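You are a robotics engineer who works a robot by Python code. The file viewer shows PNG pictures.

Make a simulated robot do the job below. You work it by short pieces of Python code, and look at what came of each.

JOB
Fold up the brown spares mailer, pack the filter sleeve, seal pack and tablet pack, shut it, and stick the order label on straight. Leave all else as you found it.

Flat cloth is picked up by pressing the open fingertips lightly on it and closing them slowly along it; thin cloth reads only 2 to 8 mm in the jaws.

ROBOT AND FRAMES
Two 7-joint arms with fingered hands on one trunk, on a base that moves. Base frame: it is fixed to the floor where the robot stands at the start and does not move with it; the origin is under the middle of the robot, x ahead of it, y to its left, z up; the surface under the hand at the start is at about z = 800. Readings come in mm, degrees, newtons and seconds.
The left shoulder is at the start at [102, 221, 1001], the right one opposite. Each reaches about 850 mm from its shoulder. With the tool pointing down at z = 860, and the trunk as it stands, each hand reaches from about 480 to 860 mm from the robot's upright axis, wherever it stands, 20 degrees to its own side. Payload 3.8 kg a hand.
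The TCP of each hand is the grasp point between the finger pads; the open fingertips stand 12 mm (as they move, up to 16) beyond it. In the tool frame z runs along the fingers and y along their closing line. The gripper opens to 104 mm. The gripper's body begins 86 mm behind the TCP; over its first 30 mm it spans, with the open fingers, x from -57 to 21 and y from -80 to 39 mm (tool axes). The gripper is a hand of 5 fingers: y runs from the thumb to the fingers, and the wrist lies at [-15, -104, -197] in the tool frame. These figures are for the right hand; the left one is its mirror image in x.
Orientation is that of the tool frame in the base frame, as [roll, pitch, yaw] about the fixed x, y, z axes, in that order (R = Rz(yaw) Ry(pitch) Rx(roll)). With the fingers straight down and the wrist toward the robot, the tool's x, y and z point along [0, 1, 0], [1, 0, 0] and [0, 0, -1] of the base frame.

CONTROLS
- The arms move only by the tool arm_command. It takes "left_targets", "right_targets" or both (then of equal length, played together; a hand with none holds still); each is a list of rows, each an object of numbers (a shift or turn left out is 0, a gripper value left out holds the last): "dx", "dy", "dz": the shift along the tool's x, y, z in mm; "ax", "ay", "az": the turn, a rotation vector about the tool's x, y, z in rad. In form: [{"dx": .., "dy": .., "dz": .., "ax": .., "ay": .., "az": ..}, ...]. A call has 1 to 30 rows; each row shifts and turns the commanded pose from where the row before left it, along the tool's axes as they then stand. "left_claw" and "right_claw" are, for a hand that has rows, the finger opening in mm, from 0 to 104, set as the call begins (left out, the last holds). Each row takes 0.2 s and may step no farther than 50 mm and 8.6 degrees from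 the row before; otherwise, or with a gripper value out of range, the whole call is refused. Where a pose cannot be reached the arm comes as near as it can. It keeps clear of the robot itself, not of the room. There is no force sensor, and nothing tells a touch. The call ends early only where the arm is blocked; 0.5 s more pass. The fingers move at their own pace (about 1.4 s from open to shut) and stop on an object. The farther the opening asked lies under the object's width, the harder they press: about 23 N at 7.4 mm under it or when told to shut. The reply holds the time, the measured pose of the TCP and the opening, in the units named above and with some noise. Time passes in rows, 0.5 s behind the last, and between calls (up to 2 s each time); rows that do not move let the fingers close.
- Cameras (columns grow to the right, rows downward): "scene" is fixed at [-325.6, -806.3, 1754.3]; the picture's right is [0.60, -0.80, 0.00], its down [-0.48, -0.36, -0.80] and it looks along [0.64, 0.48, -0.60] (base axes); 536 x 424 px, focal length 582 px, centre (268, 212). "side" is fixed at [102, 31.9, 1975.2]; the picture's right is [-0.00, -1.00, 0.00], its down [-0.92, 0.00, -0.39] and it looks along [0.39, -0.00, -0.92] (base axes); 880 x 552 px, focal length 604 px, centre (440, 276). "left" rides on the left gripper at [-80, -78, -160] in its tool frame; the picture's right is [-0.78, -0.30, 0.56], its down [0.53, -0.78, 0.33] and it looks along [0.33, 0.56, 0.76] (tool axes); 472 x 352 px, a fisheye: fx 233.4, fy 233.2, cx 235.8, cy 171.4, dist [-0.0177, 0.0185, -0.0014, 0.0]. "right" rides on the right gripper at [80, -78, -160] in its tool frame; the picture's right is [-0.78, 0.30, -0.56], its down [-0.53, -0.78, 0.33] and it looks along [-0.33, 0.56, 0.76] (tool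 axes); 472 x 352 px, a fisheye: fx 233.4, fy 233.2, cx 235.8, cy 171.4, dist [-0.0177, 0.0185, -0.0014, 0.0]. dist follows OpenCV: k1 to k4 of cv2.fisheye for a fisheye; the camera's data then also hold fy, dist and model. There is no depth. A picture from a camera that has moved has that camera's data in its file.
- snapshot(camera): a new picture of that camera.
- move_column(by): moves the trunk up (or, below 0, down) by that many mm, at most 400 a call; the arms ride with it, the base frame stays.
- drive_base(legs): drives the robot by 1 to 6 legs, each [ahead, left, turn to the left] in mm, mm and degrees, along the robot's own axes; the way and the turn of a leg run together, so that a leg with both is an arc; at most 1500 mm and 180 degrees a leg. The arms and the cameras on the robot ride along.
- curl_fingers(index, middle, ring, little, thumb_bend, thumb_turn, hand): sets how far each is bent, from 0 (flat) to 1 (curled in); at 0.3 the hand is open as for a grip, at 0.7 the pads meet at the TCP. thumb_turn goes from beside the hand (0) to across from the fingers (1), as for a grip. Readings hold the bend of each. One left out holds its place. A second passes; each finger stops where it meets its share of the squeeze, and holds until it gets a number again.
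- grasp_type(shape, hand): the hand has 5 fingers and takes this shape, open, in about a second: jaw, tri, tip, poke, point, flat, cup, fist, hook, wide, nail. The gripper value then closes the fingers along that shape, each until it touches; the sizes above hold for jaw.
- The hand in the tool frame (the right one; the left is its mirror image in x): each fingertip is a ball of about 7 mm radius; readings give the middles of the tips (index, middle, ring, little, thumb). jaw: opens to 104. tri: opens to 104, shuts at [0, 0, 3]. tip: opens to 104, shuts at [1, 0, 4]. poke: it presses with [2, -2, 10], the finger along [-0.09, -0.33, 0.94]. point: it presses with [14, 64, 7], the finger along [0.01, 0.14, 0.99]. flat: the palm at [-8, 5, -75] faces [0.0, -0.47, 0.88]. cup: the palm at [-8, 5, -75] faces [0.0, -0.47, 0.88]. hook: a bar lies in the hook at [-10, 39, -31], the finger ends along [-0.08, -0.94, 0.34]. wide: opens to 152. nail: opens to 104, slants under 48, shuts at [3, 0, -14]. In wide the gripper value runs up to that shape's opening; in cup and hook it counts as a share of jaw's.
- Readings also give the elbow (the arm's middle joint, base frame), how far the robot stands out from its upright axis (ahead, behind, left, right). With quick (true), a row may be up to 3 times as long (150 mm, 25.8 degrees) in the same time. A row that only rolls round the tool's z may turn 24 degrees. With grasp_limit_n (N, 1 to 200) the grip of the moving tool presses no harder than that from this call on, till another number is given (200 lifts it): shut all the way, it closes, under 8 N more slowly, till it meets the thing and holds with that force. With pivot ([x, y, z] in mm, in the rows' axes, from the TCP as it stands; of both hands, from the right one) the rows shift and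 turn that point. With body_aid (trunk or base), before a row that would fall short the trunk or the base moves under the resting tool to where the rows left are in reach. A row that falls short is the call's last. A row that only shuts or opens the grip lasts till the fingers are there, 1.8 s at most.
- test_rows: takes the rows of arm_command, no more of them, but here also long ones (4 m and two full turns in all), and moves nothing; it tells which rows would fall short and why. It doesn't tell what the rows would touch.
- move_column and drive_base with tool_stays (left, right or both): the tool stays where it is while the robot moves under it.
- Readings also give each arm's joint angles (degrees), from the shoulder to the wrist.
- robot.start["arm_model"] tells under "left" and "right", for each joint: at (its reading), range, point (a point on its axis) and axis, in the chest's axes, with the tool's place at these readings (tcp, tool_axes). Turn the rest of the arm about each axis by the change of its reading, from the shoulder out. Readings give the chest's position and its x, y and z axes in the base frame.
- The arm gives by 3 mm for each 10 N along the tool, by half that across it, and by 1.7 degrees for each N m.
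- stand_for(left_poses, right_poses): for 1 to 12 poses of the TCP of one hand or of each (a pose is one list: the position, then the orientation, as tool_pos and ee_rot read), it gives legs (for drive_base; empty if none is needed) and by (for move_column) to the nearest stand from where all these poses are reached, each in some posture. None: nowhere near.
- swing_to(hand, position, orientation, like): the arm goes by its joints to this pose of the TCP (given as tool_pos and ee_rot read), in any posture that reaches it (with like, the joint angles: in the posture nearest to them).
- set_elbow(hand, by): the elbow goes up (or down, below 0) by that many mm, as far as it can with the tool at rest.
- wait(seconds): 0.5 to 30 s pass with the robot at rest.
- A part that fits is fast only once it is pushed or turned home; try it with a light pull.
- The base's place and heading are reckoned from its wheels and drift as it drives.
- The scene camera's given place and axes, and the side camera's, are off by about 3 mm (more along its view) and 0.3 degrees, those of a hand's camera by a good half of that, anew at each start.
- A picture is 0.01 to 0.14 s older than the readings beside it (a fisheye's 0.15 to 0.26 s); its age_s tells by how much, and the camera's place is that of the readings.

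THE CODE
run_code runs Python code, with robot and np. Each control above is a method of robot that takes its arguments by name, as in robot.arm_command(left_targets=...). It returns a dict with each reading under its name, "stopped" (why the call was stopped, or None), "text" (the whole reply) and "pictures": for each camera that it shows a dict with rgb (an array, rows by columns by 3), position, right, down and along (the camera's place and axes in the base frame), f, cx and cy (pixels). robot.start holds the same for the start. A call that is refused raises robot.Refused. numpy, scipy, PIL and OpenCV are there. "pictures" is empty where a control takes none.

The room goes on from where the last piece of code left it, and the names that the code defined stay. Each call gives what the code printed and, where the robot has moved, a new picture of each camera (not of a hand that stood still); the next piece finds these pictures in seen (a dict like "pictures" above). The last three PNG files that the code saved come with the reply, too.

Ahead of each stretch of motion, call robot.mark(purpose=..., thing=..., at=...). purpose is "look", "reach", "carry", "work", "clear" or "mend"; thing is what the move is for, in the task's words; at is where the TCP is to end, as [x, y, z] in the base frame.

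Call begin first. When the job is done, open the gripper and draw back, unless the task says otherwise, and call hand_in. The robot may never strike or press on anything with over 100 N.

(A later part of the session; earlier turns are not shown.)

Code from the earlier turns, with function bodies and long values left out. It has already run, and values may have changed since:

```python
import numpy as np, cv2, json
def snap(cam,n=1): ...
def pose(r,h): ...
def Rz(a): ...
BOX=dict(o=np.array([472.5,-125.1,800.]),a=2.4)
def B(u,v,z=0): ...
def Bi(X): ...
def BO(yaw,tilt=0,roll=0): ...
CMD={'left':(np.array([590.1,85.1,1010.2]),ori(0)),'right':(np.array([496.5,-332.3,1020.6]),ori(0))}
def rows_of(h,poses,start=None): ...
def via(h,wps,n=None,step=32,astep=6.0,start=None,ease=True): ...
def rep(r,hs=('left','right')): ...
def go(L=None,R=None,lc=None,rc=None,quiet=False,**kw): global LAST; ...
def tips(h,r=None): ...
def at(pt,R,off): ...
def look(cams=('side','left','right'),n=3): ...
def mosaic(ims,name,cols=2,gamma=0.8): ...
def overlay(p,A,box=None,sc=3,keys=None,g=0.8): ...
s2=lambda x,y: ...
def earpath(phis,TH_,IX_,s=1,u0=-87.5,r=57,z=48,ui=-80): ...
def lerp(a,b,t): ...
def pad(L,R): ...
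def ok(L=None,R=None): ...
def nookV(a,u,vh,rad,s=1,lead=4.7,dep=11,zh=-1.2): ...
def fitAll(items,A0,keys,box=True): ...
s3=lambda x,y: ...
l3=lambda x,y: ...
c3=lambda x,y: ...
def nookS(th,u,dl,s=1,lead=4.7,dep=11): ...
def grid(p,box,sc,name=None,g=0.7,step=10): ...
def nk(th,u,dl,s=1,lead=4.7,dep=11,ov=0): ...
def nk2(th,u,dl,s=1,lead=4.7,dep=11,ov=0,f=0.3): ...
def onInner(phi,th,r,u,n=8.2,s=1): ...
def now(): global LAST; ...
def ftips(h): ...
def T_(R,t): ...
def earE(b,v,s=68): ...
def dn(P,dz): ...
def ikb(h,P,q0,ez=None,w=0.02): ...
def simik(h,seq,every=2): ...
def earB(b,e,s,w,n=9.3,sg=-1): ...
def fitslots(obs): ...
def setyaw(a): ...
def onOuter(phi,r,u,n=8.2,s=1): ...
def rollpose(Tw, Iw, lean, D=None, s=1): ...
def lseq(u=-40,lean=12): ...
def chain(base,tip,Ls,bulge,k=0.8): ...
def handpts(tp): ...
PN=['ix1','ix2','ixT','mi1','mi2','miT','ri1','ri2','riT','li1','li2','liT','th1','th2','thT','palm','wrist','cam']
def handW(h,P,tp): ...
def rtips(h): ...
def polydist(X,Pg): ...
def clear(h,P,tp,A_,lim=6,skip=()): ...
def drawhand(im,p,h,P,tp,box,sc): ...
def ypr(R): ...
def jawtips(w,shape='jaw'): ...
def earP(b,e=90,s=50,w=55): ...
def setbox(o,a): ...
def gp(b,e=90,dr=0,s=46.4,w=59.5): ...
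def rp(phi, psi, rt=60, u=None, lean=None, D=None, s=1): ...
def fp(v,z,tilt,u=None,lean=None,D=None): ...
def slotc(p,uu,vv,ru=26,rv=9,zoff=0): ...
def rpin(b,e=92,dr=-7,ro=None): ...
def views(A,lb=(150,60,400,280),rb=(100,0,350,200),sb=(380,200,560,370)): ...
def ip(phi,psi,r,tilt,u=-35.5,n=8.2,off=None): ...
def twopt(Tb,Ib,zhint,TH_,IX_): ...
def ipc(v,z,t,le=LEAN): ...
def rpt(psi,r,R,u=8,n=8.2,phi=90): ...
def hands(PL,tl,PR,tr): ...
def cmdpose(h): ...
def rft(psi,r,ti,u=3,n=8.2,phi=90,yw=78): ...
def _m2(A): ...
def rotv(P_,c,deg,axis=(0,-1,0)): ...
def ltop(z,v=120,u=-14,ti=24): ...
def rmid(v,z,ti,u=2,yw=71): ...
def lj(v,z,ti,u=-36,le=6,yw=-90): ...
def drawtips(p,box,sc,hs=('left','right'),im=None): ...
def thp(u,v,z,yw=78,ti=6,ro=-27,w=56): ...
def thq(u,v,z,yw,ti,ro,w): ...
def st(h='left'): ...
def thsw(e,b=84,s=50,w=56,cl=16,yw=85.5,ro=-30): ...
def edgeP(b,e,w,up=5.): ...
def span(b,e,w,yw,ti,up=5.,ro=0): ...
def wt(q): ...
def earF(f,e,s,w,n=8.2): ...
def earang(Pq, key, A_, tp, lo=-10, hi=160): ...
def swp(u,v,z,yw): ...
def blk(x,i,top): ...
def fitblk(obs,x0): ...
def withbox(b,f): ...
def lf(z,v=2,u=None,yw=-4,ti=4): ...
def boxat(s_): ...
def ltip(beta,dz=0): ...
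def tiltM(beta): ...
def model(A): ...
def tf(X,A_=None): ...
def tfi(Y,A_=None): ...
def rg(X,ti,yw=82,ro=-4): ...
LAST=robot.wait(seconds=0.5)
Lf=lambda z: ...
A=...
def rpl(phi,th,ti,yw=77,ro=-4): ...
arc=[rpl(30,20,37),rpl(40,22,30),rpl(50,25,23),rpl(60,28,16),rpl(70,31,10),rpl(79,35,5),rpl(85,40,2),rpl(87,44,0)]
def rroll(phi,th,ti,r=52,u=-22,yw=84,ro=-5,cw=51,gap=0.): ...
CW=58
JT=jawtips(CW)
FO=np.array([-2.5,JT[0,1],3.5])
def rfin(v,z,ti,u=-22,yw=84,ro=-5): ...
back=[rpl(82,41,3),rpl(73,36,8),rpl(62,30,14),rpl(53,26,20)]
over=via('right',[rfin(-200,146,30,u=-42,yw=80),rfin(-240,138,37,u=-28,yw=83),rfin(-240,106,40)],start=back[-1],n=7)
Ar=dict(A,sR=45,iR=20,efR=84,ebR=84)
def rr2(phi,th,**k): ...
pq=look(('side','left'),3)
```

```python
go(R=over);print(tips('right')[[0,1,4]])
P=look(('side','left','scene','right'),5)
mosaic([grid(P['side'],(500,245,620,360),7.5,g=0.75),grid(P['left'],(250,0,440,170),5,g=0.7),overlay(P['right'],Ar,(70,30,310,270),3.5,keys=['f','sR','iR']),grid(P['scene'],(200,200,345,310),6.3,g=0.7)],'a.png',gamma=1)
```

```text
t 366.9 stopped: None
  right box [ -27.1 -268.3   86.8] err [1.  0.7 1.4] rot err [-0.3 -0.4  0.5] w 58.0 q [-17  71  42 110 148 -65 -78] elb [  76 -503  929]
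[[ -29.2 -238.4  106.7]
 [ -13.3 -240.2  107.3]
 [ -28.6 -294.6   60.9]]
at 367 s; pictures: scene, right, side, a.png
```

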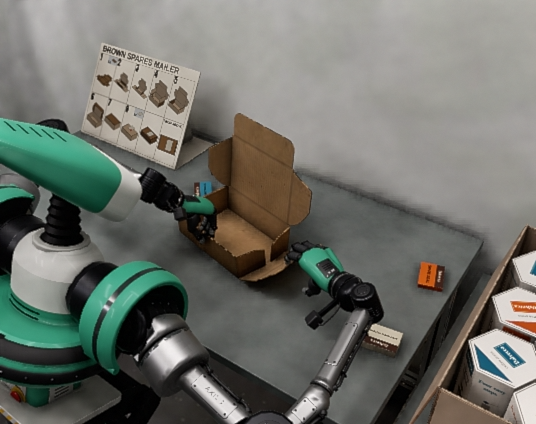

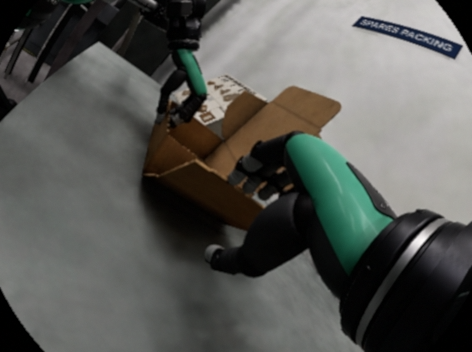

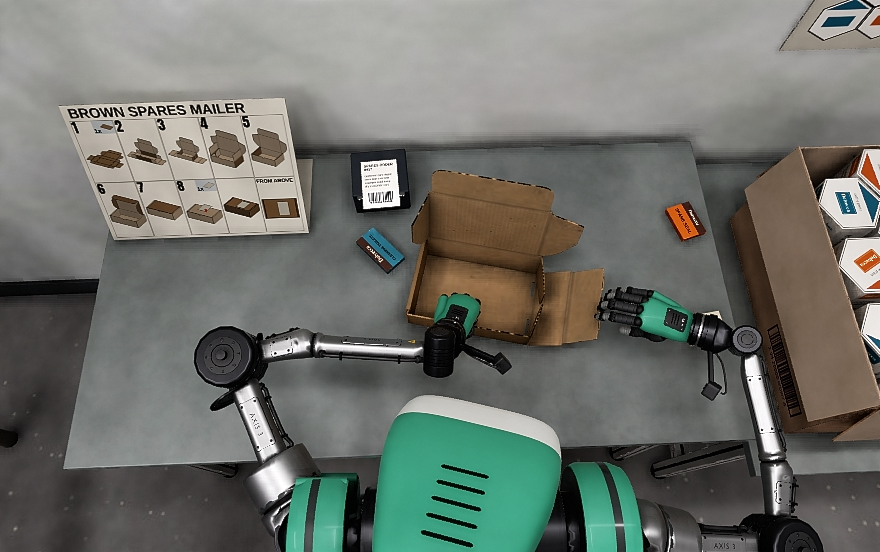

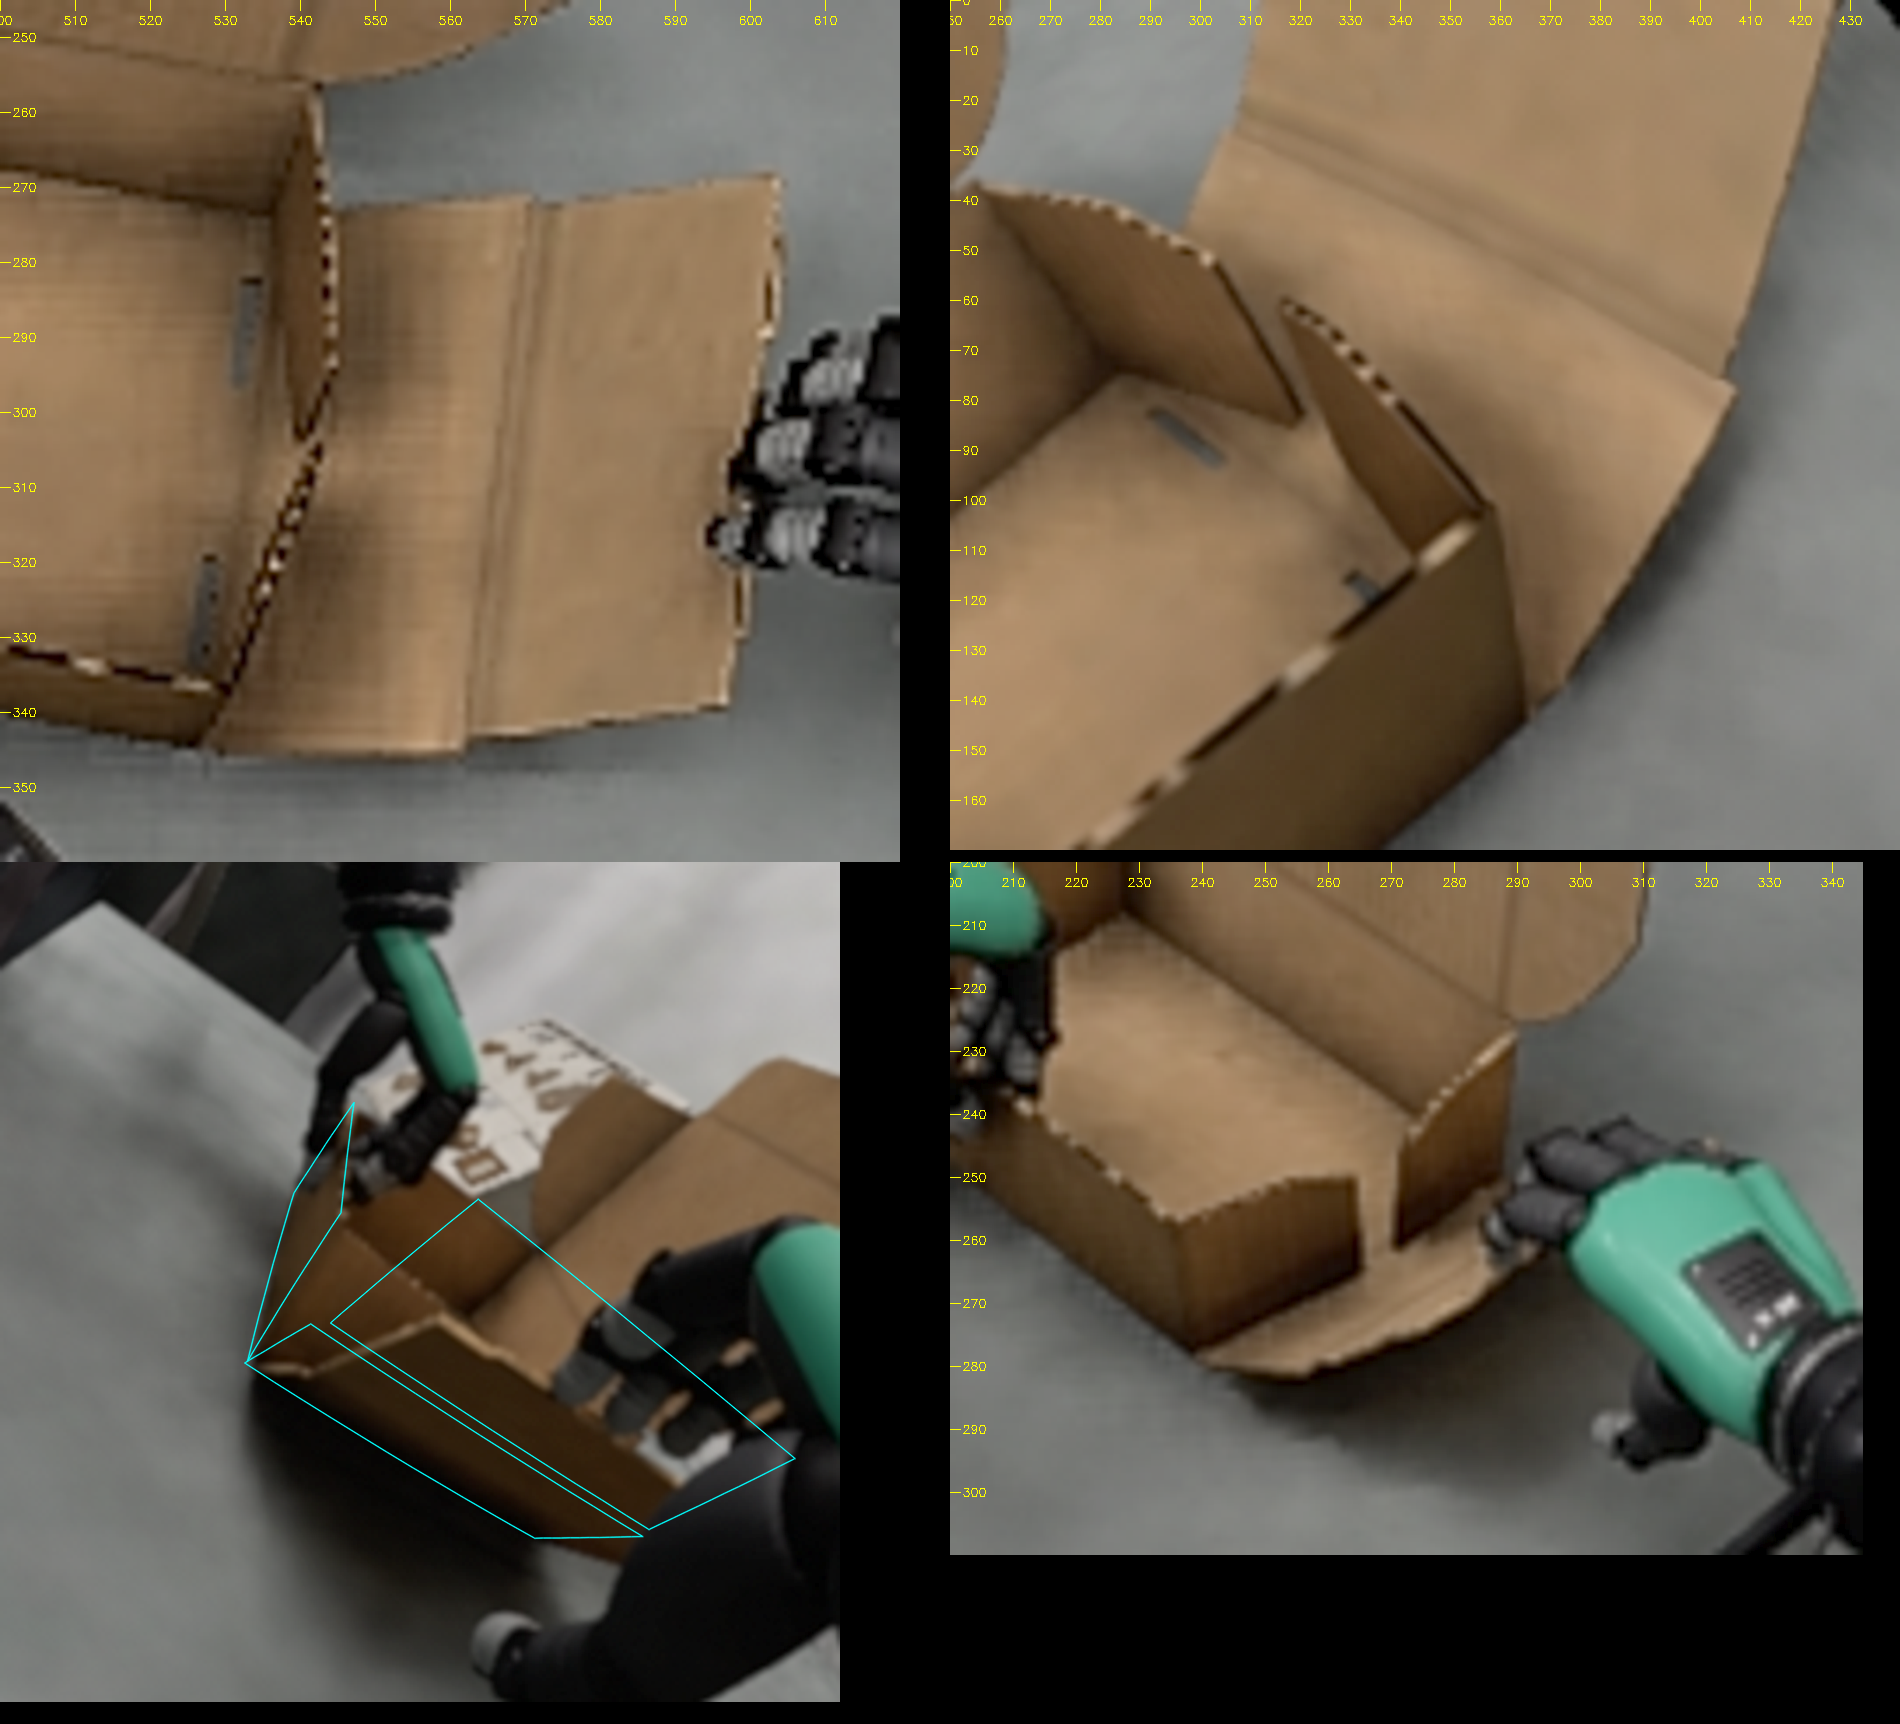

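```python
import inspect
P={c:snap(c,3) for c in ['side','scene','left','right']}
M=model(A)
for k in ['sR','iR','b','f']: print(k,M[k].round(0))
items=[((P['side'],597,339.2),'iR',1),((P['side'],603.6,268.4),'iR',2),((P['side'],562,345.2),'sR',1),((P['side'],570.6,271),'sR',2),((P['side'],528,345),'sR',0)]
A2=fitAll(items,dict(A,sR=33,iR=15),['sR','iR'],box=False)
views(A2,sb=(400,200,640,380))
st('left');st('right');print(CW,JT,FO)
```

```text
sR [[ -80. -123.    0.]
 [ -80. -160.   64.]
 [  80. -160.   64.]
 [  80. -123.    0.]]
iR [[ -76. -162.   70.]
 [ -74. -164.  141.]
 [  74. -164.  141.]
 [  76. -162.   70.]]
b [[  79. -120.    0.]
 [  85. -120.   73.]
 [  85.  120.   73.]
 [  79.  120.    0.]]
f [[ -79. -120.    0.]
 [ -85. -120.   73.]
 [ -85.  120.   73.]
 [ -79.  120.    0.]]
{'o': array([546.2, -39.3, 800. ]), 'a': np.float64(-11.832982339409014)} {'dL': 76, 'b': 85.2, 'l': -0.5, 'f': 85, 'efL': 90, 'efR': 86, 'ebL': 90, 'iL': 180, 'sL': 90, 'ebR': 86, 'tb': 0, 'tp': 0, 'sR': 36.7, 'iR': 8.3} res [-1.5  1.5 -0.   0.5 -2.1  1.  -0.7  0.9 -1.2  1.6]
left idx [-77.3  -4.5  48. ] mid [-75.5  14.8  48. ] ring [-75.9  32.   53.8] th [-89.1   4.   49.3] bend [0.7, 0.71, 0.72, 0.72, 0.69, 1.0]
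right idx [ -29.2 -238.4  106.7] mid [ -13.3 -240.2  107.3] ring [   2.9 -245.1  112.3] th [ -28.6 -294.6   60.9] bend [0.47, 0.48, 0.48, 0.48, 0.49, 1.0]
58 [[  6.   36.    3.4]
 [-11.   36.    4. ]
 [-27.6  37.    0. ]
 [-42.6  36.2 -15.9]
 [  0.  -37.    2.4]] [-2.5 36.   3.5]
at 367 s; pictures: a.png
```

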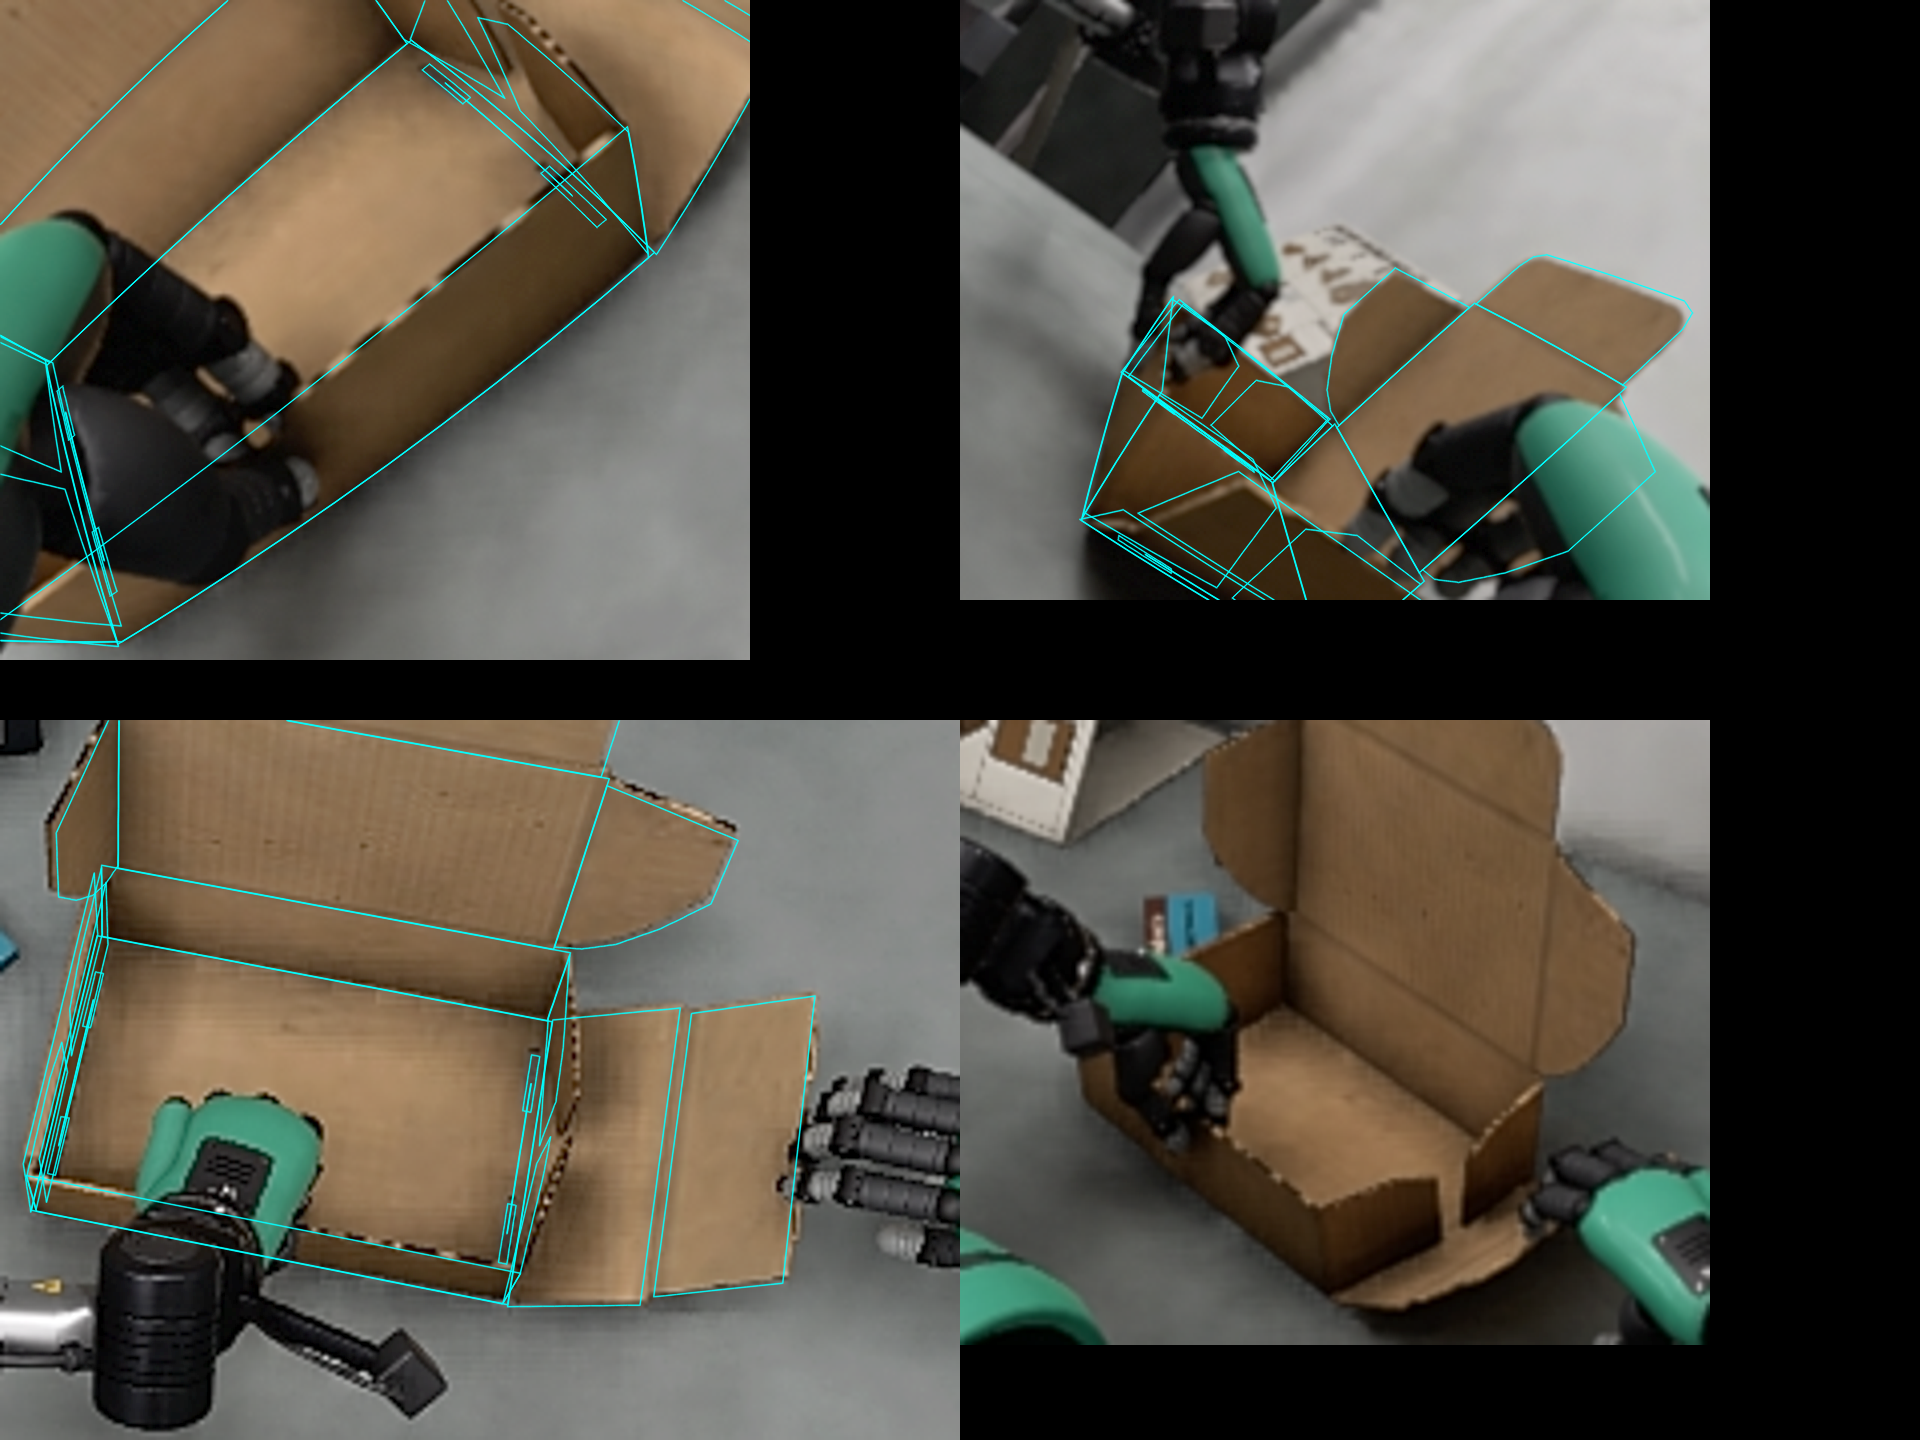

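```python
A=dict(A2,efR=77,ebR=77)
seq=[(37,9,40),(44,18,40),(55,24,41),(66,30,42),(76,38,43),(84,48,45),(87,62,42),(88,78,31),(88,92,24),(88,106,22),(88,120,17)]
for ph,th,ti in seq:
    q,n,w=rroll(ph,th,ti,cw=58)
    T=(q[0]+JT@q[1].T-BOX['o'])@Rz(BOX['a'])
    print(ph,th,ti,n,w,'idx',T[0].round(0),'th',T[4].round(0),clear('right',q,JT,dict(A,sR=ph,iR=th,efR=88,ebR=88),3,skip=('iR',)))
```

```text
37 9 40 20.5 mi2 idx [ -30. -236.   70.] th [ -30. -294.   25.] []
44 18 40 13.5 ix2 idx [ -30. -215.   94.] th [ -30. -272.   49.] []
55 24 41 9.0 ixT idx [ -30. -185.  114.] th [ -30. -242.   68.] []
66 30 42 9.5 ixT idx [ -30. -157.  125.] th [ -30. -212.   77.] []
76 38 43 9.5 ixT idx [ -30. -126.  128.] th [ -30. -181.   79.] []
84 48 45 9.5 ixT idx [-30. -99. 123.] th [ -30. -152.   73.] []
87 62 42 9.0 ixT idx [-30. -82. 112.] th [ -30. -138.   65.] []
88 78 31 9.0 ixT idx [-30. -72.  99.] th [ -31. -135.   62.] [(2.1, 'sR', 'thT')]
88 92 24 8.5 ixT idx [-30. -68.  85.] th [ -32. -135.   57.] [(1.9, 'sR', 'thT')]
88 106 22 8.5 ixT idx [-30. -66.  72.] th [ -32. -135.   46.] [(2.2, 'sR', 'thT')]
88 120 17 8.0 miT idx [-30. -69.  58.] th [ -32. -139.   38.] []
at 367 s; pictures: none, as the robot has not moved
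```

```python
R1=via('right',[rfin(-254,102,40),rfin(-254,84,40),rfin(-236,76,40),rroll(44,18,40,cw=58)[0],rroll(55,24,41,cw=58)[0],rroll(66,30,42,cw=58)[0]],step=16)
for q in R1:
    T=(q[0]+JT@q[1].T-BOX['o'])@Rz(BOX['a'])
    print(T[0].round(0),T[4].round(0),clear('right',q,JT,A,4))
print(ok(R=R1))
R2=via('right',[rroll(*s,cw=58)[0] for s in seq[4:]],step=14,astep=5,start=R1[-1]);print(len(R2),ok(R=R1+R2))
print(hands(CMD['left'],jawtips(2),R2[-1],JT),hands(CMD['left'],jawtips(2),R2[5],JT))
```

```text
[ -30. -250.  104.] [ -30. -307.   58.] []
[ -30. -253.   98.] [ -30. -310.   52.] []
[ -30. -253.   84.] [ -30. -310.   38.] []
[ -30. -240.   76.] [ -30. -297.   31.] [(-0.1, 'iR', 'ixT'), (0.5, 'iR', 'miT'), (0.6, 'iR', 'ix2'), (1.3, 'iR', 'mi2')]
[ -30. -226.   81.] [ -30. -283.   36.] [(-7.8, 'iR', 'ixT'), (-7.3, 'iR', 'riT'), (-7.2, 'iR', 'miT'), (-2.1, 'iR', 'ix2'), (-1.2, 'iR', 'mi2'), (0.4, 'iR', 'liT'), (2.8, 'iR', 'ri2')]
[ -30. -213.   96.] [ -30. -270.   50.] []
[ -30. -199.  106.] [ -30. -256.   60.] []
[ -30. -186.  114.] [ -30. -243.   67.] []
[ -30. -175.  119.] [ -30. -231.   72.] []
[ -30. -165.  123.] [ -30. -221.   75.] [(-3.8, 'iR', 'thT'), (0.6, 'iR', 'th2')]
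[ -30. -157.  125.] [ -30. -212.   77.] [(-8.4, 'iR', 'thT'), (-7.4, 'iR', 'th2')]
True
13 True
47.0 74.0
at 367 s; pictures: scene, side
```

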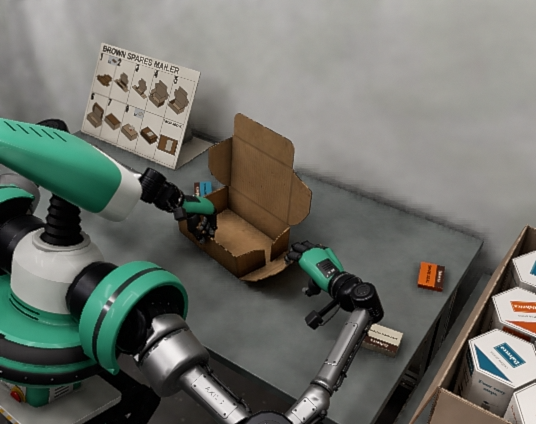

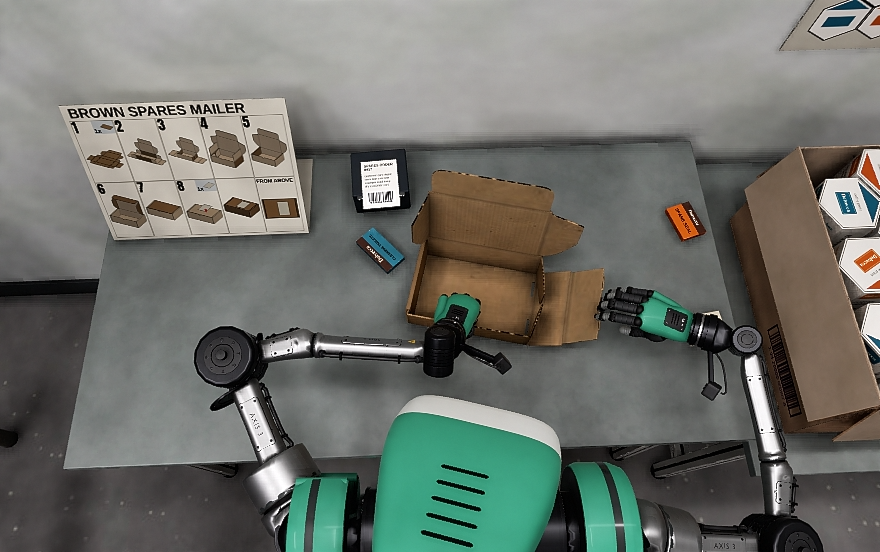

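```python
R1=via('right',[rfin(-254,102,40),rfin(-254,84,40),rfin(-234,79,40),rroll(44,18,40,cw=58)[0],rroll(55,24,41,cw=58)[0],rroll(66,30,42,cw=58)[0]],step=15)
robot.mark(purpose='work',thing='right side wall of the brown spares mailer',at=[float(x) for x in R1[-1][0]])
r=go(R=R1);rep(r);st('right')
P=r['pictures'] if 'side' in r['pictures'] else None
P={c:snap(c) for c in ['side','scene','left','right']}
views(dict(A,sR=66,iR=30),sb=(400,200,640,380),lb=(200,20,450,240))
```

```text
t 369.8 stopped: None
  right box [ -26.8 -187.1  105.1] err [ 0.8 -0.8  1.2] rot err [-0.8 -0.2  0.4] w 59.8 q [-12  79  33 118 152 -49 -76] elb [ 101 -510  957]
t 369.8 stopped: None
  left box [-81.3   4.5  51.2] err [-0.1 -0.4  6.7] rot err [0.1 0.8 0.5] w 0.1 q [117  35 -90 128  59 -80  79] elb [ 355  363 1040]
  right box [ -26.8 -187.1  105.1] err [ 0.8 -0.8  1.2] rot err [-0.8 -0.2  0.4] w 59.8 q [-12  79  33 118 152 -49 -76] elb [ 101 -510  957]
right idx [ -28.9 -157.6  125.7] mid [ -13.  -159.5  126.3] ring [   3.1 -164.5  131.2] th [ -28.9 -213.9   79.1] bend [0.48, 0.48, 0.48, 0.48, 0.46, 1.0]
at 370 s; pictures: scene, right, side, a.png
```

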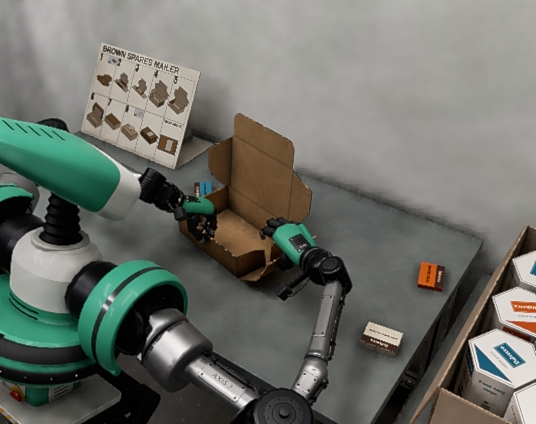

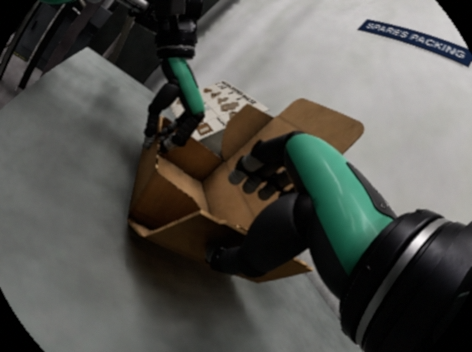

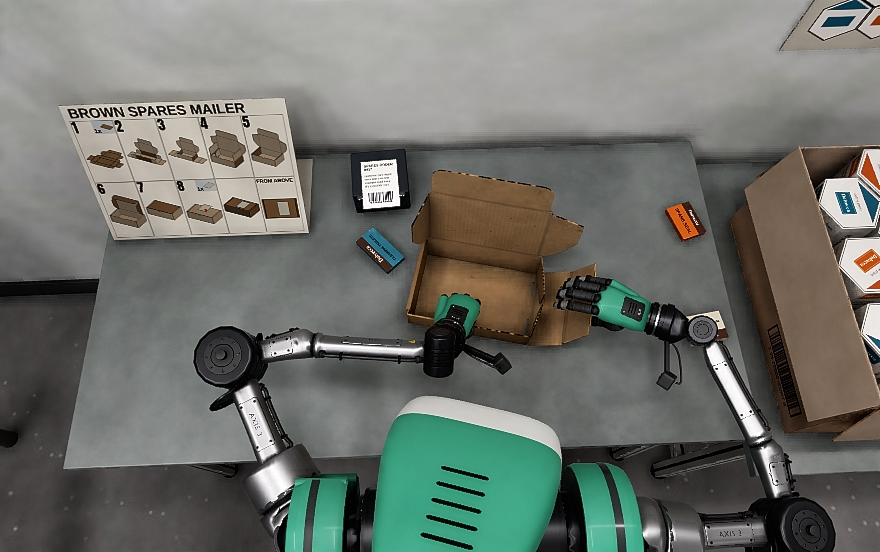

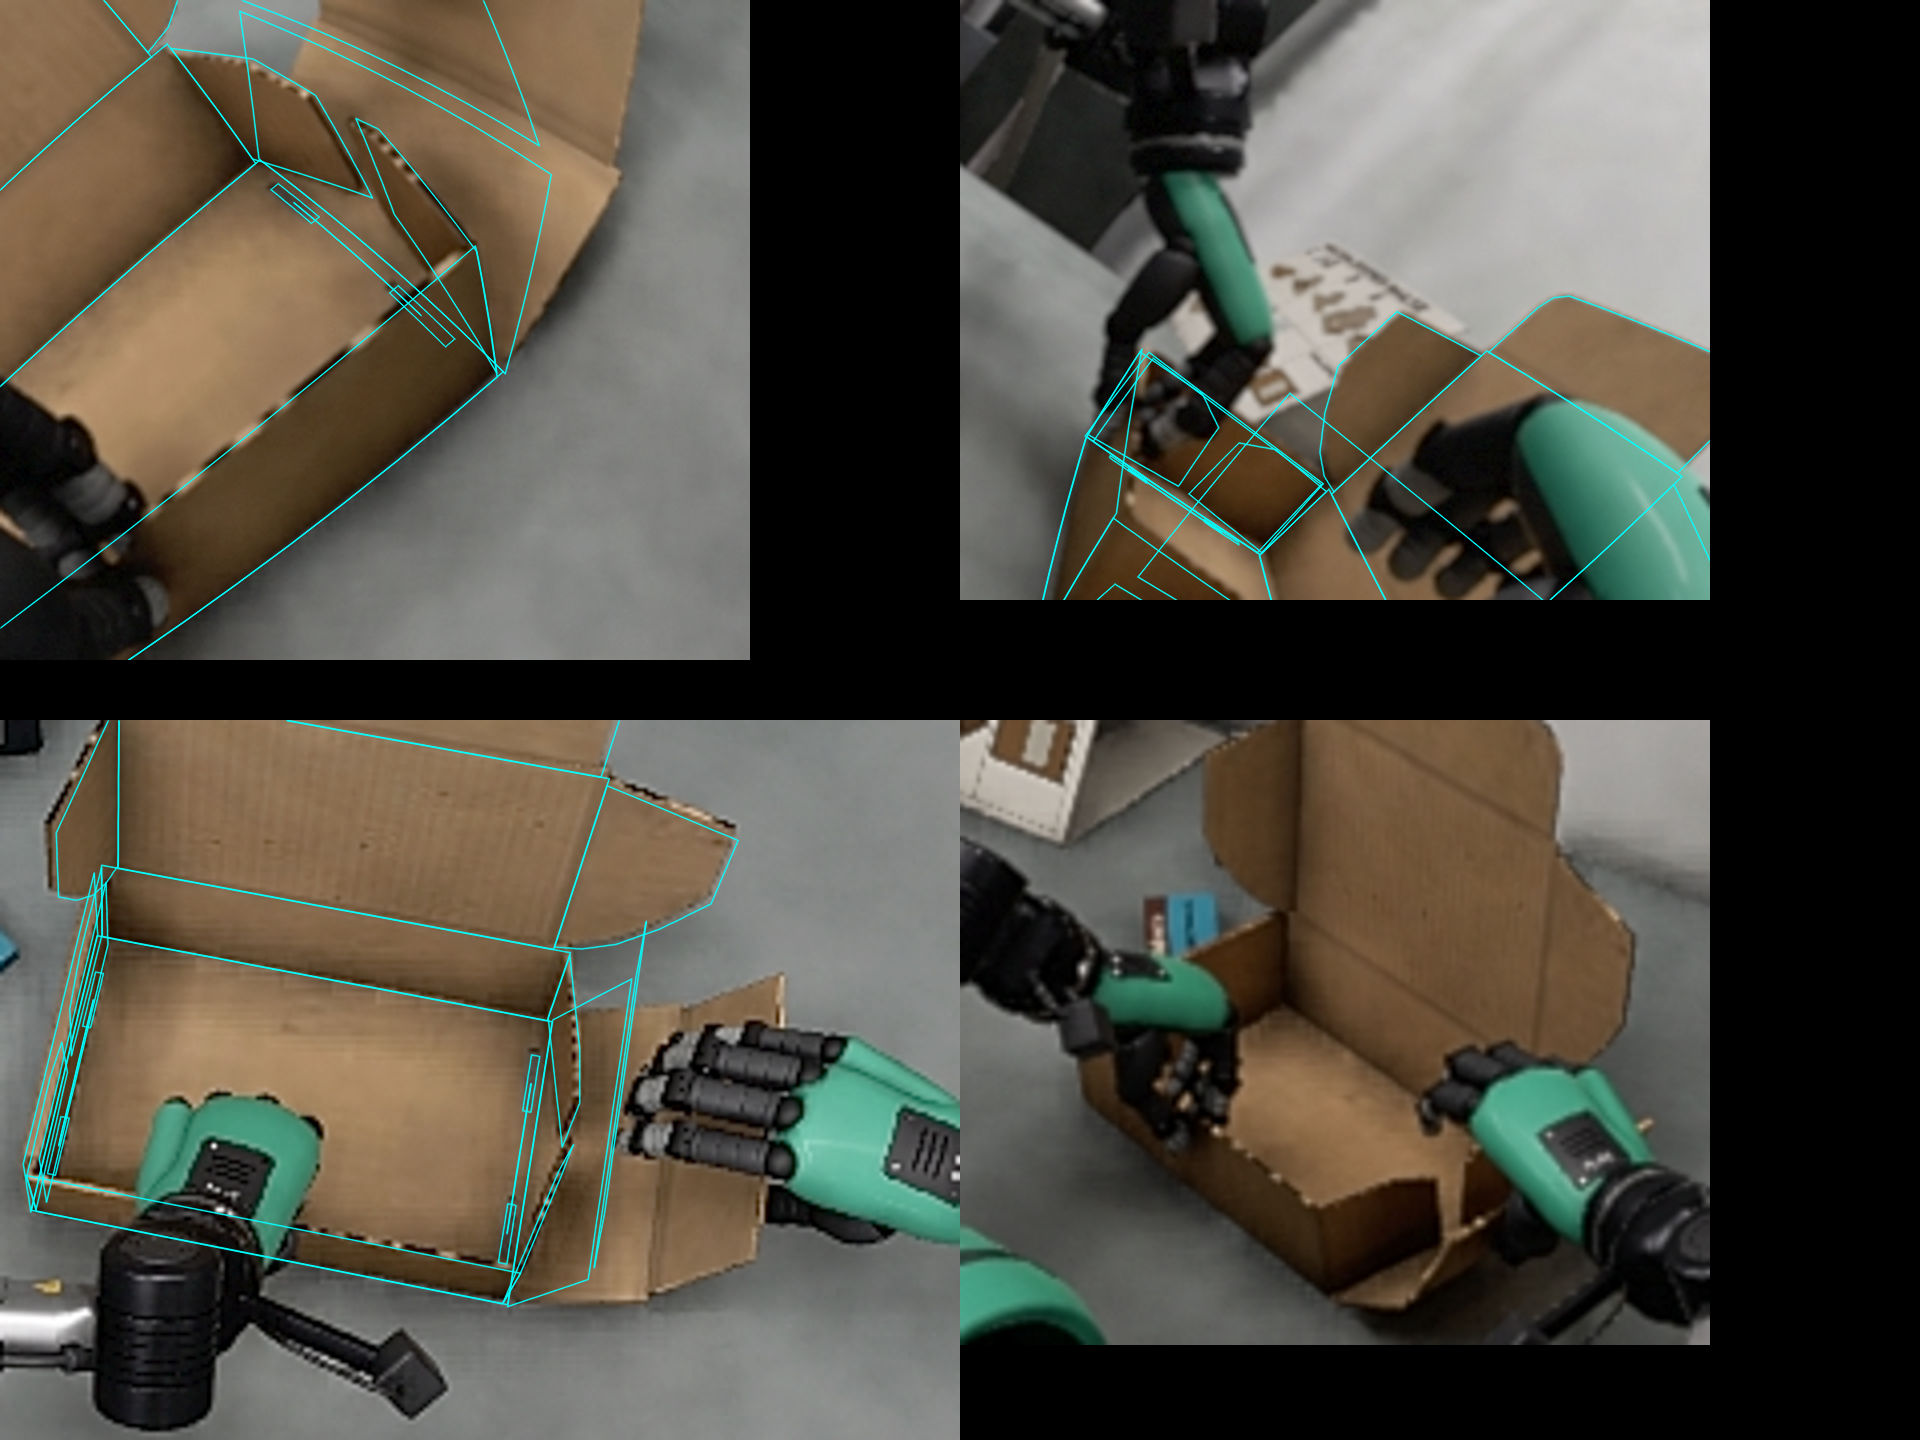

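```python
P={c:snap(c,3) for c in ['side','scene','left','right']}
mosaic([grid(P['side'],(510,250,630,360),7),grid(P['right'],(110,150,330,300),4),grid(P['left'],(290,0,472,160),5),grid(P['scene'],(225,210,325,300),8)],'a.png',gamma=1)
```

```text
at 370 s; pictures: a.png
```

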